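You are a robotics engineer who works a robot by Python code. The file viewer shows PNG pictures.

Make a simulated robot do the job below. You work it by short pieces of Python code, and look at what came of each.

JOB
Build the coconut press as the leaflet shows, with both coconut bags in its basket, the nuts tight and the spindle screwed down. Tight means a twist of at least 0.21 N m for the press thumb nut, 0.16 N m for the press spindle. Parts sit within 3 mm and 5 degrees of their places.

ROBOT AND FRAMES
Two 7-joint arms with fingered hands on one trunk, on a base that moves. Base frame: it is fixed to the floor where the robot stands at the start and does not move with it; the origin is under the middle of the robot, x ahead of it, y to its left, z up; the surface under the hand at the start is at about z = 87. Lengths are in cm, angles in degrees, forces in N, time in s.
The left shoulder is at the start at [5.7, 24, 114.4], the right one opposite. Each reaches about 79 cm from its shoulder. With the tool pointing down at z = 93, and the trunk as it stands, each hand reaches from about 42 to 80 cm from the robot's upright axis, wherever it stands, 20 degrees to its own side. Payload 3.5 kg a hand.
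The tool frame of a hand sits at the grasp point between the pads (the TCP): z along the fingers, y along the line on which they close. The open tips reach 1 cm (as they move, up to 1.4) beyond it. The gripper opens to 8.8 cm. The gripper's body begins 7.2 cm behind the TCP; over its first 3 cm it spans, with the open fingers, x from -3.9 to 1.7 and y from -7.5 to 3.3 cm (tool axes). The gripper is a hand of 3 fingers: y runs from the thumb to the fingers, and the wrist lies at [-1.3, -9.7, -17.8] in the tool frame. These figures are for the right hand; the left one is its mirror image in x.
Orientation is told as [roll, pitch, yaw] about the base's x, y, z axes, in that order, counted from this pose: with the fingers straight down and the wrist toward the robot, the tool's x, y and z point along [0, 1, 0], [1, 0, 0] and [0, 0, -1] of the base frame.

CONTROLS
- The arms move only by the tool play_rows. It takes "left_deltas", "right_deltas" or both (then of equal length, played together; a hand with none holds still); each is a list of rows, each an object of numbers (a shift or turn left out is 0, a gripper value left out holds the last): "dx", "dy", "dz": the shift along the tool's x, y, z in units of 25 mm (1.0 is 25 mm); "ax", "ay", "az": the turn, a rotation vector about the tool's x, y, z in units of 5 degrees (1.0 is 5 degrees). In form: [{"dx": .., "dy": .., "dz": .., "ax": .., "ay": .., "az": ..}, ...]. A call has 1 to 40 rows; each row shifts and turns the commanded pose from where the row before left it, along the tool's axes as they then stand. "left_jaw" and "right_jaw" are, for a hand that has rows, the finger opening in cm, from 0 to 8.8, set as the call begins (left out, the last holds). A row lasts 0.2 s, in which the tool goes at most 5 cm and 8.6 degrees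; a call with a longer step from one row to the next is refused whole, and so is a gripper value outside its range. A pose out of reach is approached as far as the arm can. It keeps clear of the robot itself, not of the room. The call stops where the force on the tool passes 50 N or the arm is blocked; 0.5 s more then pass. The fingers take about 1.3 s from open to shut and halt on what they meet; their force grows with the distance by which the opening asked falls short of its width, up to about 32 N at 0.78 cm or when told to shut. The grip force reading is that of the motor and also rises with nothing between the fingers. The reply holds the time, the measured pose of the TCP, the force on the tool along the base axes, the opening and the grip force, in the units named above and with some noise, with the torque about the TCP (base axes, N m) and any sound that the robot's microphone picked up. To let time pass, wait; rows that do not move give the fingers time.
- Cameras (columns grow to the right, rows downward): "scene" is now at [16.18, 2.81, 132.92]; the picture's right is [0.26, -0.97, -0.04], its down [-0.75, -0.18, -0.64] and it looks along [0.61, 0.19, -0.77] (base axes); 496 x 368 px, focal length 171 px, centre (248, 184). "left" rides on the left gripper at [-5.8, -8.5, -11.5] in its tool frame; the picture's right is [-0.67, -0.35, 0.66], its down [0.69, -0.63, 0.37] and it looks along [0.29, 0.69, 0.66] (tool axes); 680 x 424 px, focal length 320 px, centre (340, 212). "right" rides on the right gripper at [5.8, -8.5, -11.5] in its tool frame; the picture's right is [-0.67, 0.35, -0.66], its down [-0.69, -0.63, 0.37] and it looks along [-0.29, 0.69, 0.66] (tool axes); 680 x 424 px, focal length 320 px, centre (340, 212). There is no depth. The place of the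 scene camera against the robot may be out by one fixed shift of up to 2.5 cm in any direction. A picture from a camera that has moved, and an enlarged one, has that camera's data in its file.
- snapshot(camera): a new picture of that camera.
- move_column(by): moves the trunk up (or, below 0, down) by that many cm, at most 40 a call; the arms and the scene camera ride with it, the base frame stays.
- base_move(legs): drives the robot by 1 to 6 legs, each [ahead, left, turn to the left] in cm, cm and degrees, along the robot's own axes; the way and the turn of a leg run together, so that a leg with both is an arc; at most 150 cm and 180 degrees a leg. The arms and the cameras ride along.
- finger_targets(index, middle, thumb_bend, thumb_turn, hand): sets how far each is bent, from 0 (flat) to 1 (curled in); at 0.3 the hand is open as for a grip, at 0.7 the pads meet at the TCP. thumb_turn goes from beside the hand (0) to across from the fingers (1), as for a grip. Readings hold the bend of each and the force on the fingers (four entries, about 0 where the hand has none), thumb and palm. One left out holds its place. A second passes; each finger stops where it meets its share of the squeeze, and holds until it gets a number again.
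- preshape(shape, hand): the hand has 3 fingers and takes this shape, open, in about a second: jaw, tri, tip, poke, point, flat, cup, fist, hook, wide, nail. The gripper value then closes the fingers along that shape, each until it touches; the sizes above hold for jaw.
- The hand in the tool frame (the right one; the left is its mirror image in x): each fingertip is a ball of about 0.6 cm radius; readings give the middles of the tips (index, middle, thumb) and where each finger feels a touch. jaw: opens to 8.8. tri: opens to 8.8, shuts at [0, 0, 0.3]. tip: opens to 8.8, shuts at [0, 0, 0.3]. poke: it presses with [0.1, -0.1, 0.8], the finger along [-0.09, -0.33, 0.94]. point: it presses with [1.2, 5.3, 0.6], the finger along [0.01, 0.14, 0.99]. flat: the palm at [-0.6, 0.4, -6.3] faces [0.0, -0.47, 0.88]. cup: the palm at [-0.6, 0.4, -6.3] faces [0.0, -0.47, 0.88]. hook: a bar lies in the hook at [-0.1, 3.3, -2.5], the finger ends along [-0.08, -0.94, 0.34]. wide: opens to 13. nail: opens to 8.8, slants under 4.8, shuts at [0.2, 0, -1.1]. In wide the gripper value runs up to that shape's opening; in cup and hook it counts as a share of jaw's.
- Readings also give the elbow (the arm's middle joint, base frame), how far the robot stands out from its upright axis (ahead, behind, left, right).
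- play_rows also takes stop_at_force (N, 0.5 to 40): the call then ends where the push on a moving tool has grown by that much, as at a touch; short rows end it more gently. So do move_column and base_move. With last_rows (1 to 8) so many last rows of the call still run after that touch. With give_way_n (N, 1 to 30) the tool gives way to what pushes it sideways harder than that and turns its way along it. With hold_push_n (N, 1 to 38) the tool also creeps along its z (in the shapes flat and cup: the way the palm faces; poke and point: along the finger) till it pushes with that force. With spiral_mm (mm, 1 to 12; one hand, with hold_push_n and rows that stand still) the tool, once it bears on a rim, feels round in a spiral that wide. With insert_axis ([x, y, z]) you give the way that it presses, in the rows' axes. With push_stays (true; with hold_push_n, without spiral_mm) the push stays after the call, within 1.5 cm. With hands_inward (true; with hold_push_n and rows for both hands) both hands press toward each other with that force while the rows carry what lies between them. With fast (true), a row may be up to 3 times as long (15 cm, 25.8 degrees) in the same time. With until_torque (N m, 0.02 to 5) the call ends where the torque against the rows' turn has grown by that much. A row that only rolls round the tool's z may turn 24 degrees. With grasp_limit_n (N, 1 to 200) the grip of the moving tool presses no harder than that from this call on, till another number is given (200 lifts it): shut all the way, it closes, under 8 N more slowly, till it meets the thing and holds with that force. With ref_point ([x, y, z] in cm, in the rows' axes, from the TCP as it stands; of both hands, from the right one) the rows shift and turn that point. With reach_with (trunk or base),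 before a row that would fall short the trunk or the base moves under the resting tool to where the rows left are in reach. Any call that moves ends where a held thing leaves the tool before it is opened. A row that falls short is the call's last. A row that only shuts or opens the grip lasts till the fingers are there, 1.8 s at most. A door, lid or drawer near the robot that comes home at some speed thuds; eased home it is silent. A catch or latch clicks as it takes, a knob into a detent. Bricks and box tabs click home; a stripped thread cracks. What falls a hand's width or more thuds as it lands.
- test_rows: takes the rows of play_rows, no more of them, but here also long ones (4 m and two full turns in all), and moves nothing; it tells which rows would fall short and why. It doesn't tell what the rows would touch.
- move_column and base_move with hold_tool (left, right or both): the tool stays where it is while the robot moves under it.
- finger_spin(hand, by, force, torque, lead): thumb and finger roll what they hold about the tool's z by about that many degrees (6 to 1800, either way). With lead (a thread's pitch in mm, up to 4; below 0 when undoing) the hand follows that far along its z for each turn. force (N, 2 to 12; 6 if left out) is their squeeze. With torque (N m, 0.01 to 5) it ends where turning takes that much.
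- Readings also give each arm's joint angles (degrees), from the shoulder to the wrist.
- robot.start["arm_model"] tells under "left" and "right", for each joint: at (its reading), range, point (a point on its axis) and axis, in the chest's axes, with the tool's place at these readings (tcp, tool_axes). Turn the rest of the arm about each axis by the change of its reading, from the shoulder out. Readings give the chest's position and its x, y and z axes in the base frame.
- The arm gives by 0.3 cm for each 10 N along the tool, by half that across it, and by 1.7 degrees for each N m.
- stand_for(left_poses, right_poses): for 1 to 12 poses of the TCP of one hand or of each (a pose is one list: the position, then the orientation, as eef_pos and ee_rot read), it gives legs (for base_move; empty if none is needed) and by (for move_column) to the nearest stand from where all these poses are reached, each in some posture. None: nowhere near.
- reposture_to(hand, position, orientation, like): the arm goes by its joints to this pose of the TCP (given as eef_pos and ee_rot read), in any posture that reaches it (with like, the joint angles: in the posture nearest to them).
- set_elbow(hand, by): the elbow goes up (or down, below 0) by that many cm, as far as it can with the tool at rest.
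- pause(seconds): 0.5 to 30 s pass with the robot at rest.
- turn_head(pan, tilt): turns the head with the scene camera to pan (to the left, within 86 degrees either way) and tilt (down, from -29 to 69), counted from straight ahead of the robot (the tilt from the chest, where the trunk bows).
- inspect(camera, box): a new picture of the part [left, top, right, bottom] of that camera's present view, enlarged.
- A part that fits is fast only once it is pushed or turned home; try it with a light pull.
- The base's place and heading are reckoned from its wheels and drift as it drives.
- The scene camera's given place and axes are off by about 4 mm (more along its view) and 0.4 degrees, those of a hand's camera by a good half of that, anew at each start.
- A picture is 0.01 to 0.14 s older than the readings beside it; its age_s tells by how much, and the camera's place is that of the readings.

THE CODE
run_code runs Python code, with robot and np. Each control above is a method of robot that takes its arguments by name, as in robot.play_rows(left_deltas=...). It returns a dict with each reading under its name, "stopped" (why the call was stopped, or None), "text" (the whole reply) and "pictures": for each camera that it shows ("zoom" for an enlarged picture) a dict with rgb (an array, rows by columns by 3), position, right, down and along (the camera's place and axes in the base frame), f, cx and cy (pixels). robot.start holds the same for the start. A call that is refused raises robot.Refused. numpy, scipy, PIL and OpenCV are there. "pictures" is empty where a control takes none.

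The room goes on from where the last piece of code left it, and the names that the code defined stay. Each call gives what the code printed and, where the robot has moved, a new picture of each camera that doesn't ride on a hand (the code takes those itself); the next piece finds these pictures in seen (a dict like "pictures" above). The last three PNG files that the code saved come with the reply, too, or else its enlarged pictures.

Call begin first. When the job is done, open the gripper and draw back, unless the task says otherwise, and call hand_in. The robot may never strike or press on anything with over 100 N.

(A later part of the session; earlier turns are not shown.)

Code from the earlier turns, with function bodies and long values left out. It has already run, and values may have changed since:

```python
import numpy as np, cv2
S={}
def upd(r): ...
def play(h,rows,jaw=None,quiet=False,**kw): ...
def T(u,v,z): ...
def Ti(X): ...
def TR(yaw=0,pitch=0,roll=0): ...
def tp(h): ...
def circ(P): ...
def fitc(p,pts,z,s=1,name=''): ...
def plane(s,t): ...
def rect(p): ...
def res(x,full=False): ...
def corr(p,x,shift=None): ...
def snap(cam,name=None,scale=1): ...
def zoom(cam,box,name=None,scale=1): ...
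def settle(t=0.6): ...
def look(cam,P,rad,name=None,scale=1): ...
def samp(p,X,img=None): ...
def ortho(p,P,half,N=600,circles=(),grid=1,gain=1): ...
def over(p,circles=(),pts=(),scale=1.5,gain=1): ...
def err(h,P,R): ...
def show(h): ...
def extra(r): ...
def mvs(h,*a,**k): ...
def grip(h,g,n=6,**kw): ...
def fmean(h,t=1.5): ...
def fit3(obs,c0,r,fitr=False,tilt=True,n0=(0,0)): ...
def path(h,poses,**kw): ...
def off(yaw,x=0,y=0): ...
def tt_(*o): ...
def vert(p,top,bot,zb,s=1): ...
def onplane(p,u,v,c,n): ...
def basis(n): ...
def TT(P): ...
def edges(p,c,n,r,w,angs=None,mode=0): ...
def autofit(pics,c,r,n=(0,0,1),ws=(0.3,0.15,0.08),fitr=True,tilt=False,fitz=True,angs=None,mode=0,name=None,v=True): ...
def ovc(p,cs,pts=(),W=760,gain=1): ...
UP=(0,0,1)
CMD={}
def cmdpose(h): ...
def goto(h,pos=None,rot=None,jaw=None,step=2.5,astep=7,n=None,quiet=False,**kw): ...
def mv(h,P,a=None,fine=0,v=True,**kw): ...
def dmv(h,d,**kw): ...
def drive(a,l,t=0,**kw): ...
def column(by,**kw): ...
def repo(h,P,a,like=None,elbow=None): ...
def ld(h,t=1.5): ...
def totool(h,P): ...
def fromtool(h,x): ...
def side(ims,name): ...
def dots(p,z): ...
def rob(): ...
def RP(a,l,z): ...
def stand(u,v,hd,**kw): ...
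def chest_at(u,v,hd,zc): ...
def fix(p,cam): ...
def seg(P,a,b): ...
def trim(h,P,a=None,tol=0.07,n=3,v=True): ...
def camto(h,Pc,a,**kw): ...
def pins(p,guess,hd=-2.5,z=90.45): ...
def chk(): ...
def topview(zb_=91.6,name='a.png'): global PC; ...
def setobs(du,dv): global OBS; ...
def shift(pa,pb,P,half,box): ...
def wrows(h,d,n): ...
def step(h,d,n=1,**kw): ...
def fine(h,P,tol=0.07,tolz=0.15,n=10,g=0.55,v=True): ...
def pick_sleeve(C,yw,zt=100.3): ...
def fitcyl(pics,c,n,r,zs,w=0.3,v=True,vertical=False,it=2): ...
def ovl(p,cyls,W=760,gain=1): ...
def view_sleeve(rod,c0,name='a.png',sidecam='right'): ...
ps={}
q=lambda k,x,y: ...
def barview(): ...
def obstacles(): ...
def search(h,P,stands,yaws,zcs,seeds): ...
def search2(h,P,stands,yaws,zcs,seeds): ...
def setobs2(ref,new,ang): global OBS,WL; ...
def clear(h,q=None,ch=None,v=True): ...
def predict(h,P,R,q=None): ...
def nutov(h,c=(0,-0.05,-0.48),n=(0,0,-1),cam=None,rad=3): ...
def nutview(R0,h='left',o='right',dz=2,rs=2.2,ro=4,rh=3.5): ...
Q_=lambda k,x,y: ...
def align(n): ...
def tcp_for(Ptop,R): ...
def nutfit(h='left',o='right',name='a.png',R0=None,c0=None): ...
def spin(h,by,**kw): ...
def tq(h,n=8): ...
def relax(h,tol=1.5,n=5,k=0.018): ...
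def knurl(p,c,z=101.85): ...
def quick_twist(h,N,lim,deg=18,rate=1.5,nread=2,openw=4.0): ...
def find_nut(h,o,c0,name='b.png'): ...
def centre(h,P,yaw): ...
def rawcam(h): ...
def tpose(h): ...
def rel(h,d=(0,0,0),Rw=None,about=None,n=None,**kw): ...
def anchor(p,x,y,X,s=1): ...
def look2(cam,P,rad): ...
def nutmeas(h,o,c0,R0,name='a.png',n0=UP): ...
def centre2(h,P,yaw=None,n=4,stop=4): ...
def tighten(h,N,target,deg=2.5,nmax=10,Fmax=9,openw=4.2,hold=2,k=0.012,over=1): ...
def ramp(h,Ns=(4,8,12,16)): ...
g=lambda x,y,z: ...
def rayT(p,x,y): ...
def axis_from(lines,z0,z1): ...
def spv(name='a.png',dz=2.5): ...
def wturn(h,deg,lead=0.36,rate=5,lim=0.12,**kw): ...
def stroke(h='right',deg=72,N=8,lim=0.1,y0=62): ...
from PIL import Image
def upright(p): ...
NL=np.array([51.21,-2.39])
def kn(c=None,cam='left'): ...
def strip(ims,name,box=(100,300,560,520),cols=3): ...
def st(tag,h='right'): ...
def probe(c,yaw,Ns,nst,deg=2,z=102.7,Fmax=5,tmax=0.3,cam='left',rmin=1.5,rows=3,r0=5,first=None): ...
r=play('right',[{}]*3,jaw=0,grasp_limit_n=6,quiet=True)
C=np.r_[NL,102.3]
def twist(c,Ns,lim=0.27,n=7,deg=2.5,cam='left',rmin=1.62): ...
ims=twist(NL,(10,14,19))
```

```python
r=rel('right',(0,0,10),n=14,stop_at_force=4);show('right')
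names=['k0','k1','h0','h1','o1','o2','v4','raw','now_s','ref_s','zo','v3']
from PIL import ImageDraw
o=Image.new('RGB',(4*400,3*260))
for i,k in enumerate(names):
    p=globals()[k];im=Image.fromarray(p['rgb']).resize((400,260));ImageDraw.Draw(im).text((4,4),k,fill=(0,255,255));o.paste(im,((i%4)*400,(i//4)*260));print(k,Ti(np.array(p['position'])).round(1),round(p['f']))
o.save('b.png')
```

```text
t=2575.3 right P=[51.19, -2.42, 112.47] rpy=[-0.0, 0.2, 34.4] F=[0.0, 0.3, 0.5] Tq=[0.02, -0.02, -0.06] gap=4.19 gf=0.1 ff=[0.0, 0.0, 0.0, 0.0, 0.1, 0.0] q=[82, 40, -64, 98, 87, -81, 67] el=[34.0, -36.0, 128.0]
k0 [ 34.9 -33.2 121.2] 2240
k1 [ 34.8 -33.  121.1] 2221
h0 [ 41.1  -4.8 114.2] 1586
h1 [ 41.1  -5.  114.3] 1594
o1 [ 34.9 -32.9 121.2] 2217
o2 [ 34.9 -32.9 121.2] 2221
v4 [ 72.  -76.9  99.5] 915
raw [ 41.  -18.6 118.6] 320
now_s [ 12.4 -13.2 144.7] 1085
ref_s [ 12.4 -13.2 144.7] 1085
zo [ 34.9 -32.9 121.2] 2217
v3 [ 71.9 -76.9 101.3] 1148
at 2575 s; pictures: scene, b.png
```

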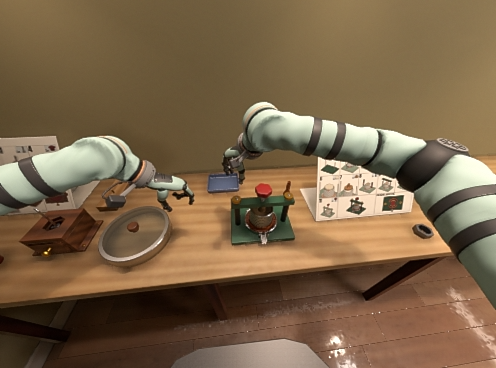

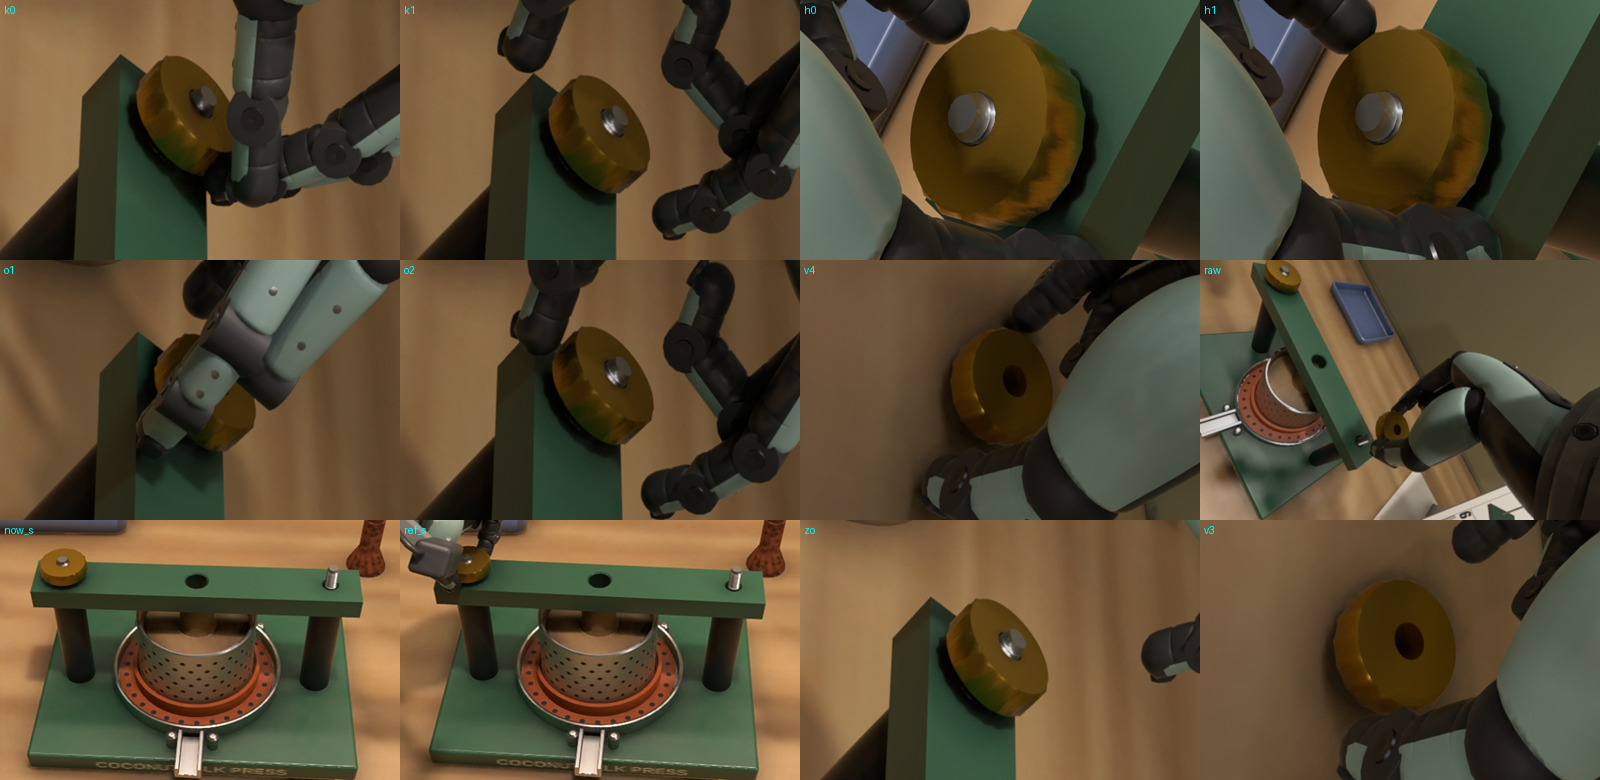

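```python
mv('right',(51.2,-2.4,114),(32,0,0))
mv('right',(51.45,-20.1,114),(32,0,0));clear('right')
mv('left',(39,3,108),(-62,0,0));clear('left')
r=rel('right',(0,0,-6.0),n=10,stop_at_force=4);show('right')
nutview((51.45,-20.05,103.3),h='right',o='left',dz=0,rs=2.0,ro=3,rh=3)
```

```text
t=2576.5 right P=[51.26, -2.37, 114.28] rpy=[0.2, -0.3, 32.2] F=[0.6, 0.3, 0.2] Tq=[0.01, -0.05, 0.0] gap=4.19 gf=0.0 ff=[0.0, 0.1, 0.1, 0.0, 0.0, 0.0] q=[84, 40, -64, 98, 88, -83, 70] el=[33.0, -36.0, 129.0]
t=2579.6 right P=[51.37, -20.07, 113.9] rpy=[0.2, -0.3, 32.2] F=[0.4, -0.3, -0.4] Tq=[-0.02, -0.0, 0.03] gap=4.19 gf=0.1 ff=[0.0, 0.0, 0.0, 0.0, 0.1, 0.1] q=[71, 67, -56, 108, 97, -74, 48] el=[25.0, -49.0, 128.0]
   clear [(31.8, 'hand', 'wall'), (35.0, 'wrist', 'table'), (35.0, 'wrist', 'wall'), (36.3, 'fore', 'table')]
t=2582.3 left P=[38.93, 2.91, 108.15] rpy=[0.3, 0.1, -62.0] F=[-0.2, -0.2, -0.2] Tq=[0.0, -0.02, -0.01] gap=4.21 gf=0.0 ff=[0.0, 0.0, 0.1, 0.1, 0.0, 0.0] q=[71, 57, -64, 124, 91, -67, 40] el=[27.0, 40.0, 126.0]
   clear [(29.4, 'wrist', 'table'), (33.2, 'camarm', 'table'), (33.2, 'fore', 'lid'), (33.5, 'wrist', 'lid')]
t=2585.7 right P=[51.49, -20.2, 108.08] rpy=[0.3, -0.3, 32.2] F=[-0.1, -0.4, 0.1] Tq=[0.03, -0.02, 0.01] gap=4.19 gf=0.0 ff=[0.0, 0.0, 0.0, 0.0, 0.1, 0.0] q=[64, 65, -57, 108, 88, -68, 47] el=[25.0, -49.0, 125.0]
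at 2586 s; pictures: scene, a.png
```

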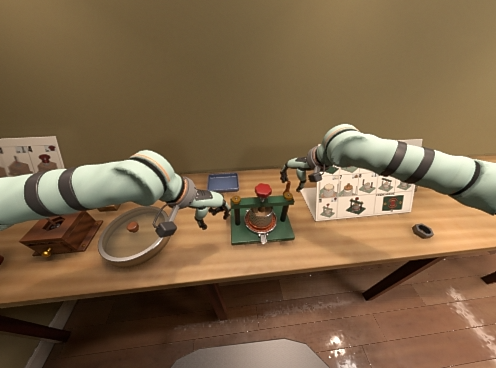

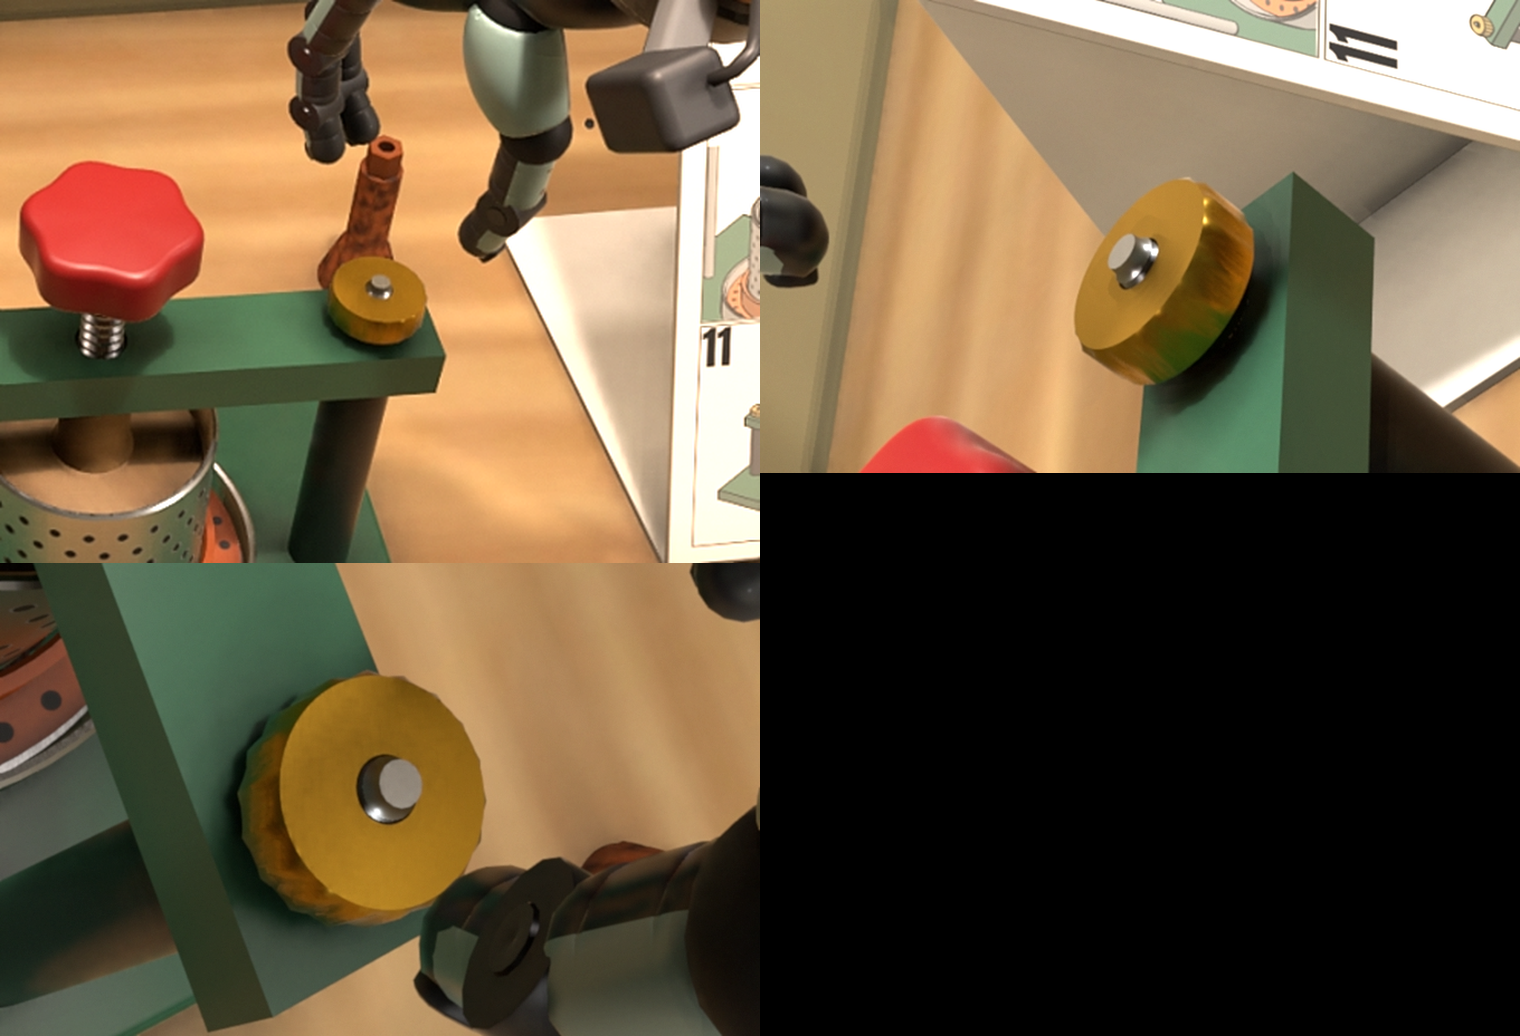

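```python
res=tt_(Q_('s',379,282),Q_('o',1122-760,252),Q_('h',400,784-563));print(res,tt_(Q_('o',1122-760,252),Q_('h',400,784-563)),tt_(Q_('s',379,282),Q_('h',400,784-563)))
p=ps['h'];c=Ti(np.array(p['position']));d=Ti(np.array(p['along'])+(400*680/760-p['cx'])/p['f']*np.array(p['right'])+((784-563)*680/760-p['cy'])/p['f']*np.array(p['down']))
ph=c+d*(103.27-c[2])/d[2];print(ph,tpose('right'))
NR=(np.array(res[0])[:2]+ph[:2])/2;print(NR)
assert np.linalg.norm(NR-[51.45,-20.1])<0.4
centre2('right',(*NR,104.3),32,n=2)
centre2('right',(*NR,102.7),32,n=4)
play('right',[{}]*3,jaw=3.7,quiet=True);settle(0.5);st('open');KR0=kn(NR)
play('right',[{}]*5,jaw=0,grasp_limit_n=3,quiet=True);st('3')
play('right',[{}]*3,jaw=0,grasp_limit_n=6,quiet=True);st('6');print(S['right_touch'])
side([KR0,kn(NR)],'b.png')
```

```text
(array([ 51.64, -20.01, 103.24]), [0.05, 0.11, 0.07]) (array([ 51.64, -19.99, 103.26]), [0.09, 0.09]) (array([ 51.55, -20.02, 103.27]), [0.01, 0.01])
[ 51.53411556 -20.02314729 103.27      ] [ 51.44450545 -20.09818843 108.12608528]
[ 51.58705778 -20.01657364]
centred [-0.14 -0.02  0.03] [-0.3  0.3 31.7]
centred [ 0.02 -0.13  0.01] [ 0.1  0.  31.9]
open yaw 31.9 Tz 0.0 F [-0.1  0.1  0.2] ff 0.1 0.1 0.0 r [2.52 2.47 2.54] tips [[0.74, 2.41], [-0.79, 2.34], [-0.07, -2.54]]
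3 yaw 31.9 Tz -0.02 F [ 1.6  1.  -0.9] ff 2.1 2.2 1.8 r [2.   2.04 2.03] tips [[0.66, 1.89], [-0.84, 1.86], [0.07, -2.03]]
6 yaw 31.7 Tz 0.03 F [1.8 0.5 0.2] ff 2.8 3.5 4.2 r [1.96 1.95 1.88] tips [[0.79, 1.79], [-0.75, 1.8], [-0.05, -1.88]]
[[0.59, 1.4, 0.27], [-0.51, 1.49, 0.33], [-0.02, -1.39, 0.23]]
at 2602 s; pictures: scene, b.png
```

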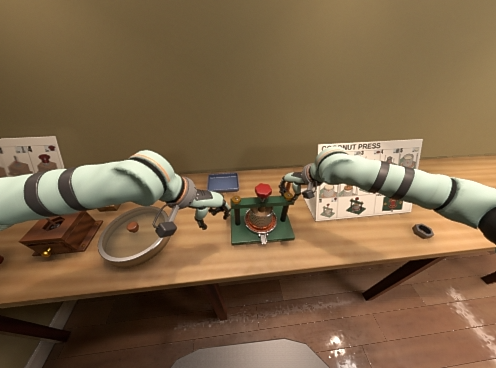

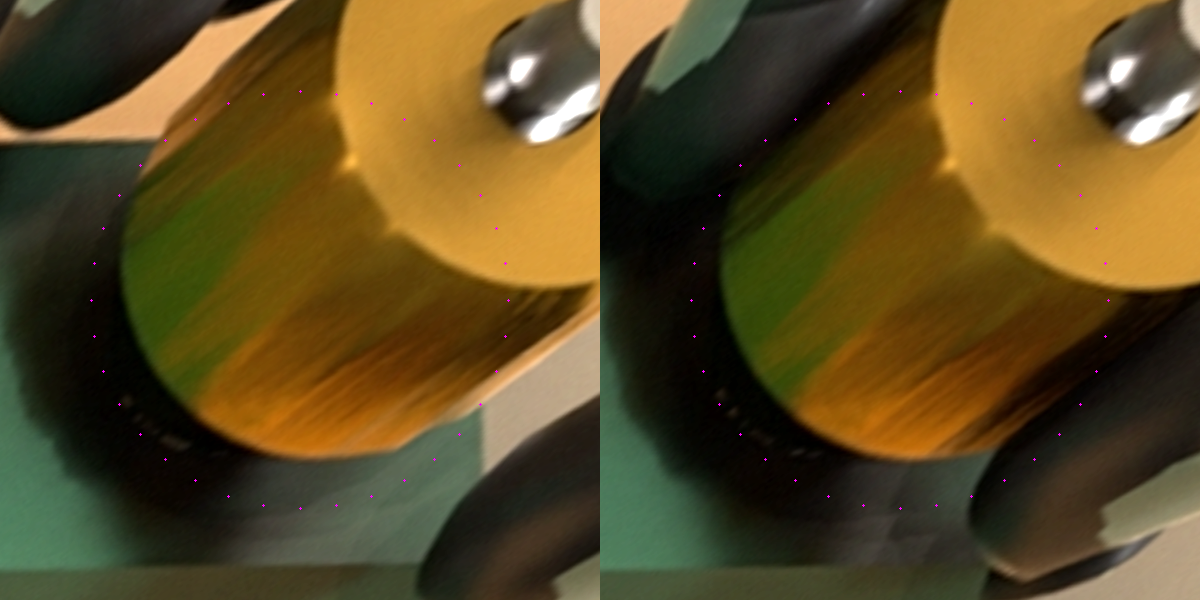

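```python
ims=twist(NR,(10,14,19),lim=0.26,n=7,rmin=1.7)
side([KR0,ims[-1]],'b.png');strip(ims,'c.png',box=(250,50,560,300),cols=4)
```

```text
10N yaw 31.7 Tz -0.01 F [0.9 0.1 0.1] ff 5.3 5.4 8.6 r [1.97 1.9  1.8 ] tips [[0.77, 1.81], [-0.79, 1.73], [0.01, -1.8]]
14N yaw 31.7 Tz -0.01 F [1.8 0.4 0.1] ff 6.9 7.5 12.0 r [1.84 1.96 1.8 ] tips [[0.82, 1.65], [-0.64, 1.85], [0.01, -1.8]]
19N yaw 31.7 Tz -0.04 F [2.1 0.7 0.3] ff 10.4 10.5 17.7 r [1.88 1.96 1.8 ] tips [[0.81, 1.7], [-0.64, 1.85], [0.01, -1.8]]
   !! stopped in row 7 (right hand): the torque grew by the amount asked; the commanded pose is now the measured one
turned yaw 16.2 Tz 0.27 F [-0.6  0.9 -0.3] ff 12.3 8.7 19.6 r [1.78 1.96 1.83] tips [[0.85, 1.56], [-0.64, 1.85], [-0.44, -1.78]]
stopped in row 7 (right hand): the torque grew by the amount asked; the commanded pose is now the measured one [[0.67, 1.34, 0.35], [-0.63, 1.46, 0.23], [-0.39, -1.47, 0.17]]
at 2608 s; pictures: scene, b.png, c.png
```

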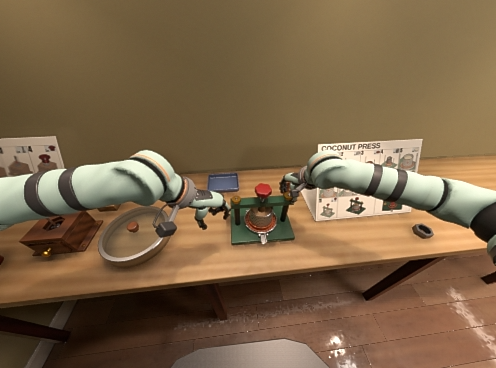

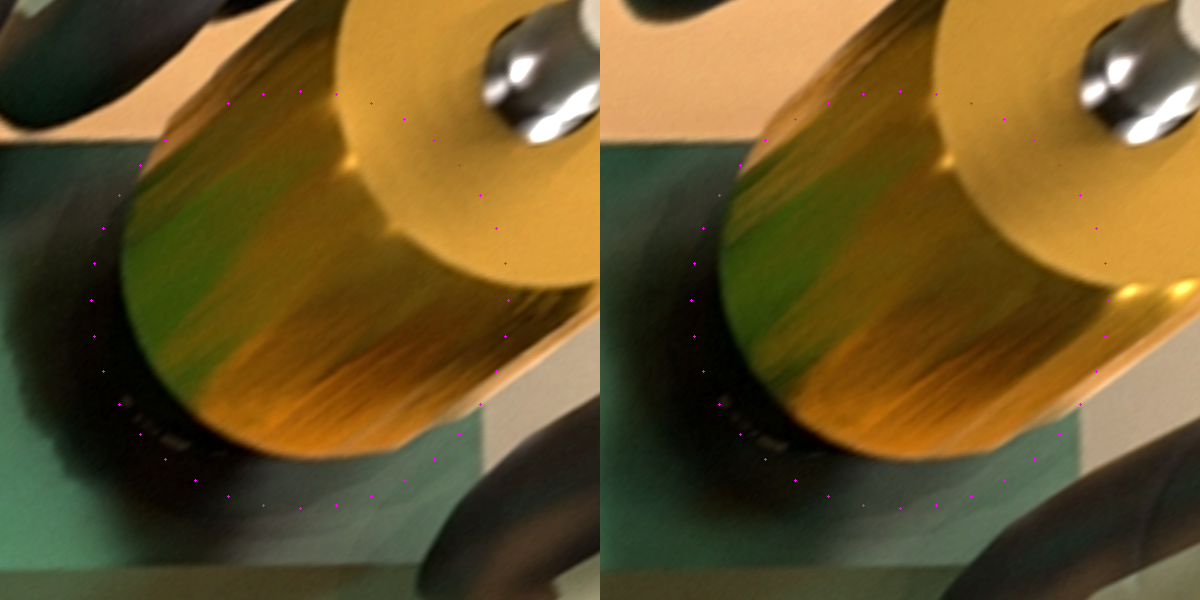

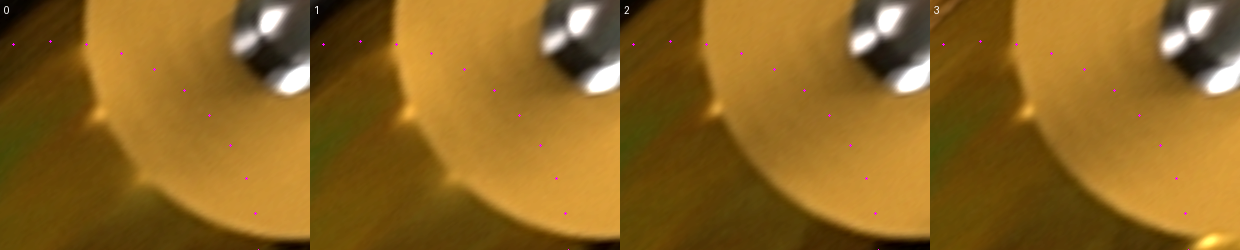

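```python
r=rel('right',(0,0,10),n=14,stop_at_force=4)
mv('right',(45,-28,122),(25,0,0));clear('right')
mv('left',(40,6,120),(-40,0,0))
camto('left',(51.1,-11.2,126),(-20,18,0));settle(0.6);clear('left')
p=look('left',np.array([51.4,-11.2,96]),13);pT=p
Image.fromarray(p['rgb']).resize((1360,848),Image.LANCZOS).save('a.png')
C0=(NL+NR)/2;print(C0,Ti(np.array(p['position'])))
pz=look('scene',np.array([51.4,-11.2,97]),2.5);Image.fromarray(pz['rgb']).resize((992,736),Image.LANCZOS).save('b.png')
```

```text
t=2615.2 right P=[45.1, -28.19, 122.1] rpy=[-0.2, -0.2, 25.0] F=[0.3, 0.2, -0.2] Tq=[-0.01, 0.01, 0.0] gap=4.22 gf=0.0 ff=[0.1, 0.0, 0.0, 0.0, 0.0, 0.0] q=[71, 88, -46, 118, 113, -81, 51] el=[17.0, -53.0, 134.0]
   clear [(38.2, 'hand', 'wall'), (41.4, 'fore', 'table'), (41.9, 'wrist', 'wall'), (43.1, 'wrist', 'table')]
t=2617.0 left P=[39.68, 5.85, 120.33] rpy=[0.1, 0.1, -40.0] F=[-0.1, 0.4, 0.0] Tq=[-0.01, -0.03, -0.01] gap=4.21 gf=0.1 ff=[0.0, 0.0, 0.0, 0.1, 0.0, 0.0] q=[90, 66, -62, 126, 105, -79, 67] el=[25.0, 40.0, 135.0]
t=2620.1 left P=[57.29, -7.43, 112.7] rpy=[0.3, 17.9, -20.0] F=[0.1, -0.9, -0.3] Tq=[0.02, 0.02, 0.01] gap=4.21 gf=0.1 ff=[0.0, 0.0, 0.0, 0.0, 0.1, 0.0] q=[98, 15, -74, 47, 112, -91, 58] el=[33.0, 16.0, 131.0]
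   clear [(23.6, 'hand', 'wall'), (25.5, 'wrist', 'wall'), (28.3, 'fore', 'wall'), (30.6, 'camarm', 'wall')]
[ 51.39852889 -11.20328682] [ 50.62040094 -11.57344724 126.576859  ]
at 2621 s; pictures: scene, a.png, b.png
```

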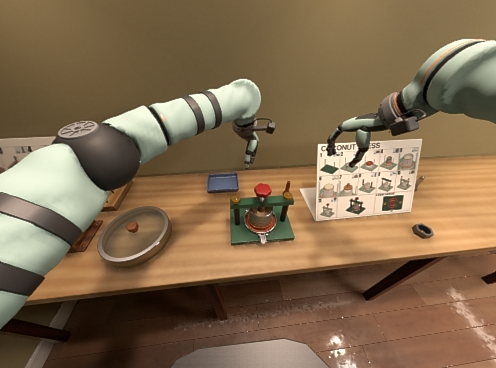

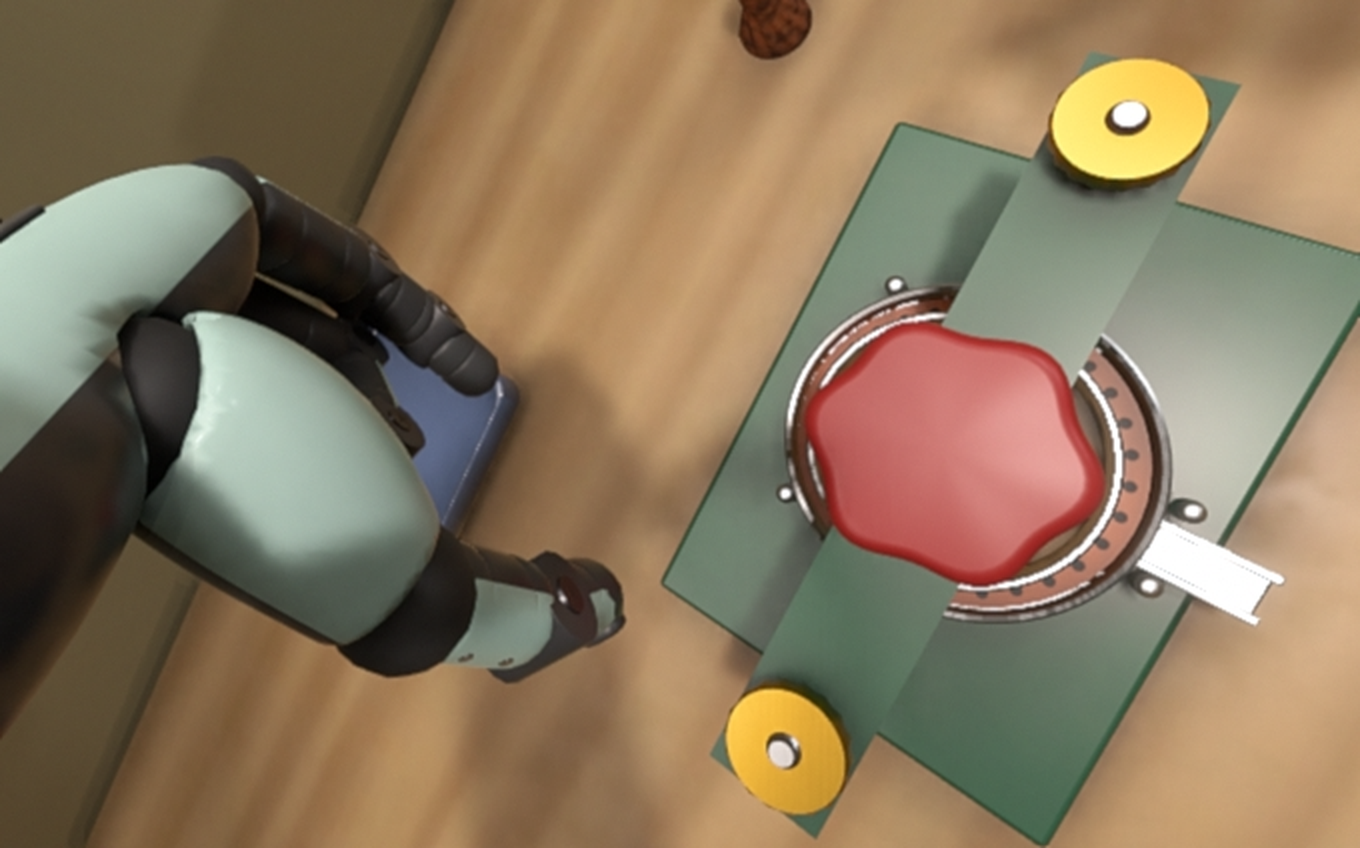

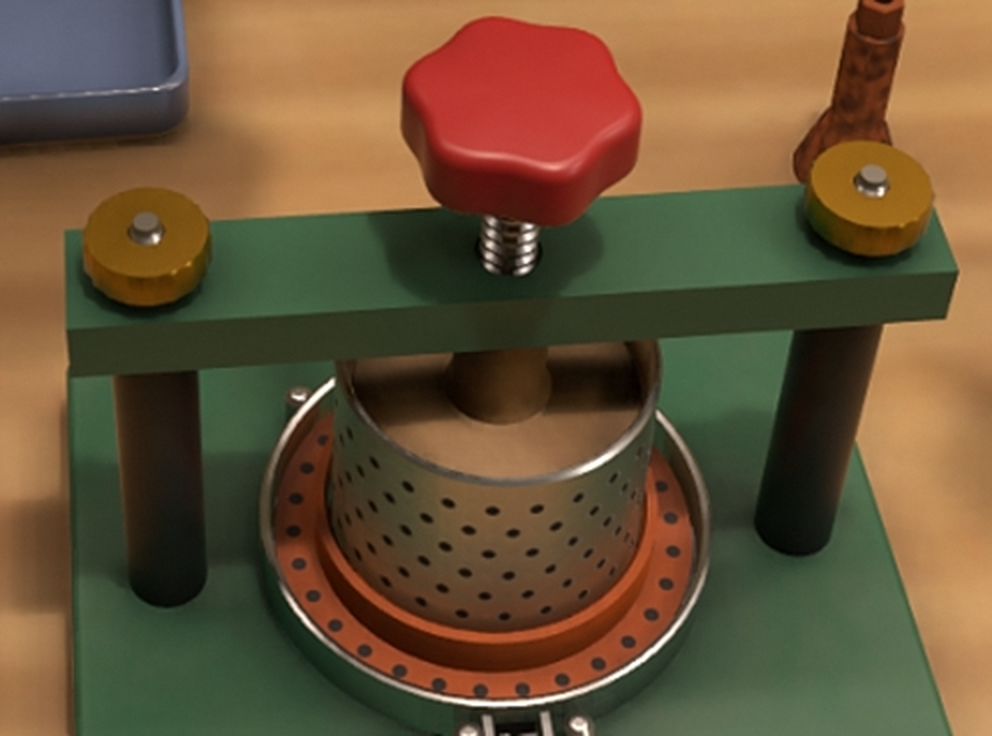

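```python
mv('left',(52,-3,122),(-20,8,0))
mv('left',(42,14,124),(-20,0,0))
mv('right',(40,-28,124),(20,0,0))
for h in ('left','right'):
    r=robot.preshape(shape='jaw',hand=h);upd(r)
    play(h,[{}]*3,jaw=8.8,quiet=True);show(h);clear(h)
r=robot.pause(seconds=3);upd(r);print([l for l in r['text'].split('\n') if 'sound' in l.lower() or 'heard' in l.lower()])
s0=robot.start['pictures']['scene']['rgb'];s1=robot.snapshot(camera='scene')['pictures']['scene']['rgb']
o=Image.new('RGB',(992,736*2));o.paste(Image.fromarray(s0).resize((992,736),Image.LANCZOS),(0,0));o.paste(Image.fromarray(s1).resize((992,736),Image.LANCZOS),(0,736));o.save('a.png')
pz=look('scene',np.array([51.4,-11.2,95]),14);Image.fromarray(pz['rgb']).resize((992,736),Image.LANCZOS).save('b.png')
```

```text
t=2622.7 left P=[51.99, -3.12, 122.26] rpy=[0.5, 7.8, -19.8] F=[-0.5, 0.1, 0.2] Tq=[-0.03, 0.0, 0.01] gap=4.21 gf=0.0 ff=[0.0, 0.1, 0.0, 0.1, 0.0, 0.1] q=[104, 37, -72, 84, 111, -92, 77] el=[32.0, 26.0, 137.0]
t=2625.3 left P=[41.71, 13.82, 124.29] rpy=[0.4, -0.1, -19.8] F=[0.1, -0.4, -0.3] Tq=[0.01, 0.01, -0.02] gap=4.21 gf=0.0 ff=[0.0, 0.0, 0.0, 0.0, 0.1, 0.0] q=[96, 78, -65, 126, 111, -86, 78] el=[20.0, 44.0, 138.0]
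t=2626.8 right P=[40.22, -28.2, 123.98] rpy=[-0.1, -0.2, 20.2] F=[-0.1, 0.3, 0.2] Tq=[-0.0, 0.02, 0.02] gap=4.22 gf=0.1 ff=[0.0, 0.0, 0.1, 0.0, 0.0, 0.0] q=[73, 96, -44, 129, 117, -82, 62] el=[13.0, -54.0, 136.0]
t=2628.4 left P=[41.77, 13.79, 124.27] rpy=[0.4, -0.1, -19.8] F=[0.1, 0.8, -0.3] Tq=[-0.0, 0.02, -0.02] gap=8.58 gf=0.1 ff=[0.1, 0.1, 0.1, 0.0, 0.0, 0.0] q=[96, 78, -65, 126, 111, -86, 78] el=[20.0, 44.0, 138.0]
   clear [(39.9, 'hand', 'lid'), (40.7, 'hand', 'wall'), (43.1, 'wrist', 'lid'), (44.5, 'wrist', 'wall')]
t=2630.0 right P=[40.25, -28.19, 123.97] rpy=[-0.1, -0.2, 20.3] F=[0.1, -0.0, 0.3] Tq=[-0.06, 0.02, 0.04] gap=8.3 gf=0.1 ff=[0.1, 0.0, 0.1, 0.1, 0.0, 0.0] q=[73, 96, -44, 128, 117, -82, 62] el=[13.0, -54.0, 136.0]
   clear [(43.2, 'hand', 'wall'), (43.9, 'fore', 'table'), (45.0, 'wrist', 'table'), (47.1, 'wrist', 'wall')]
[]
at 2633 s; pictures: scene, a.png, b.png
```

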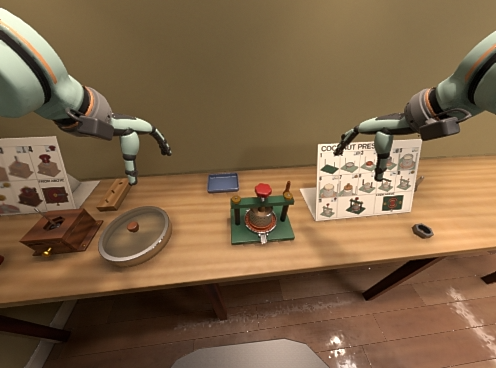

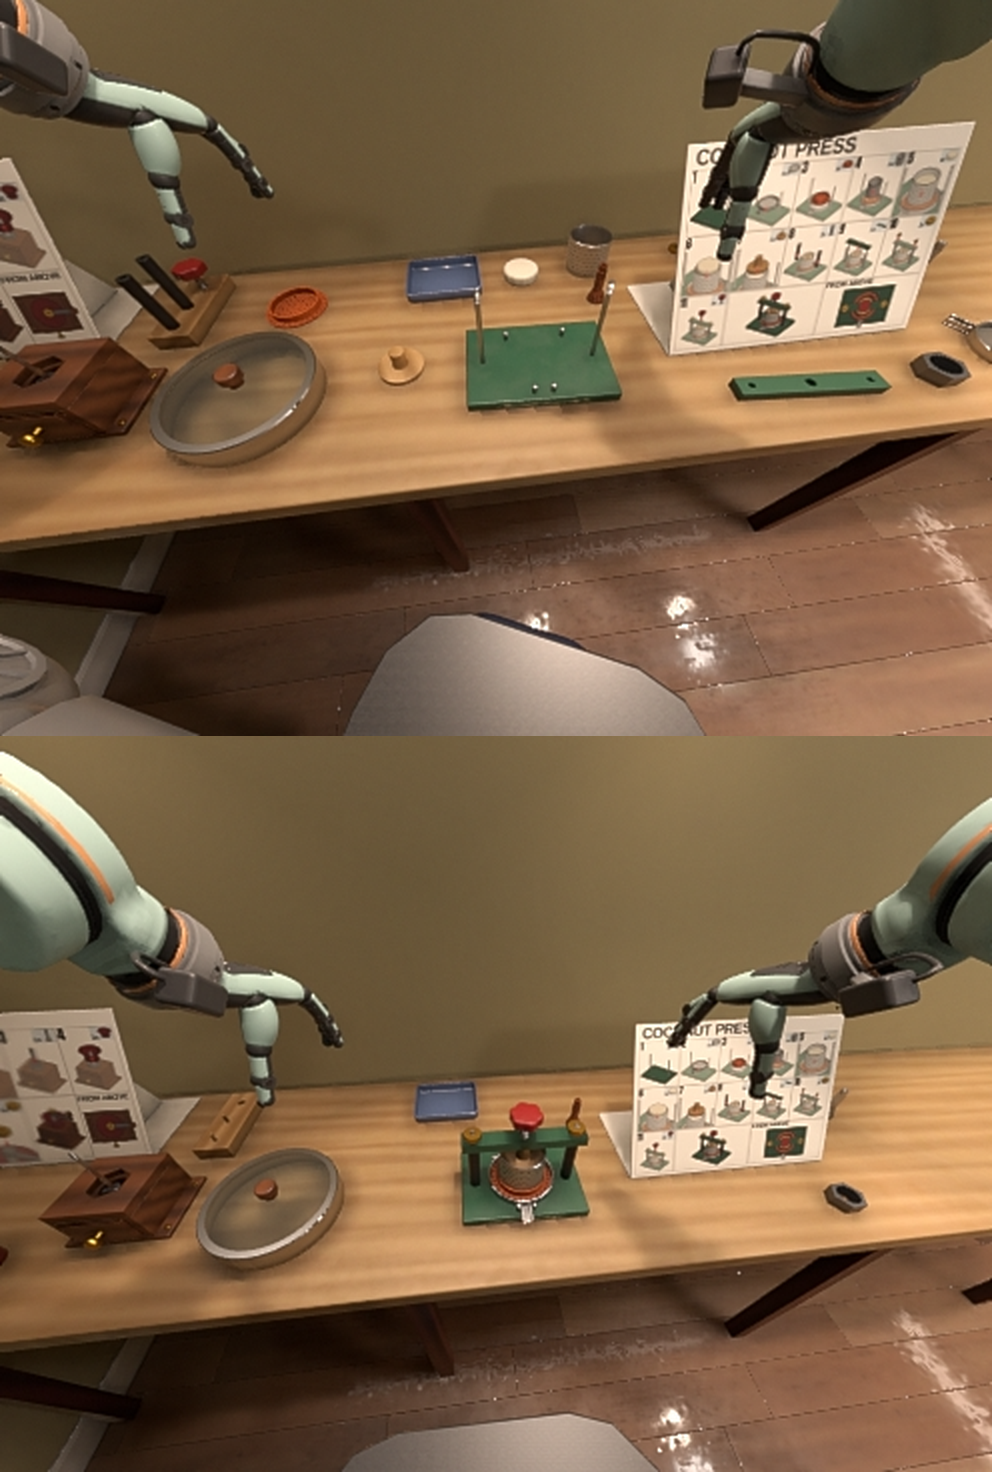

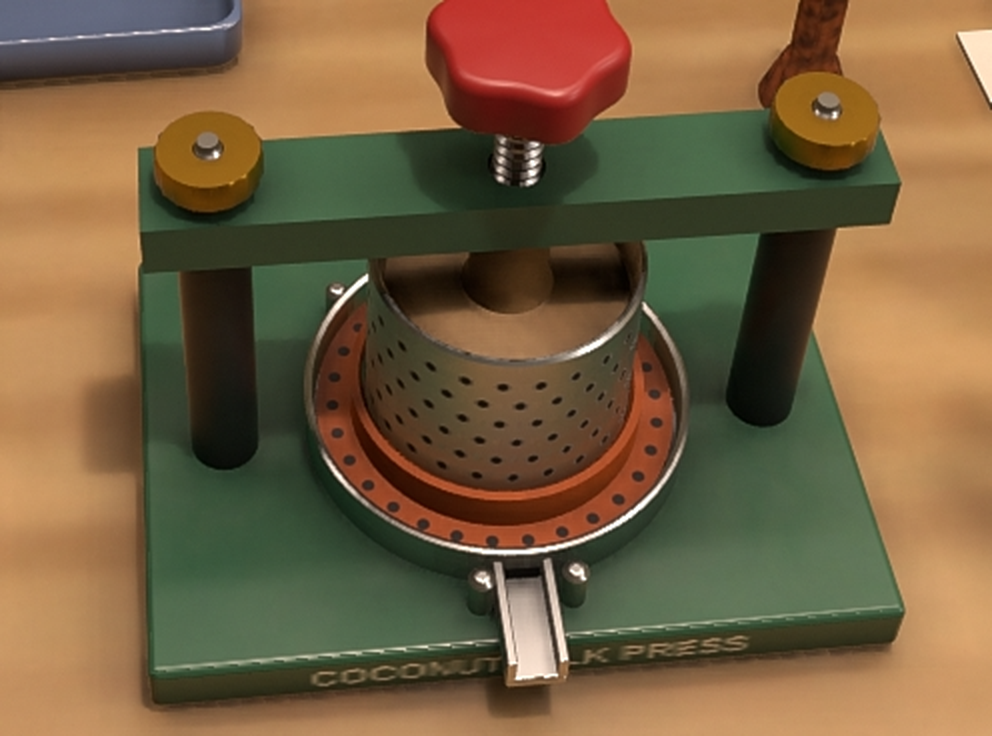

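Request:
hand_in()

```text
Handed in.
```

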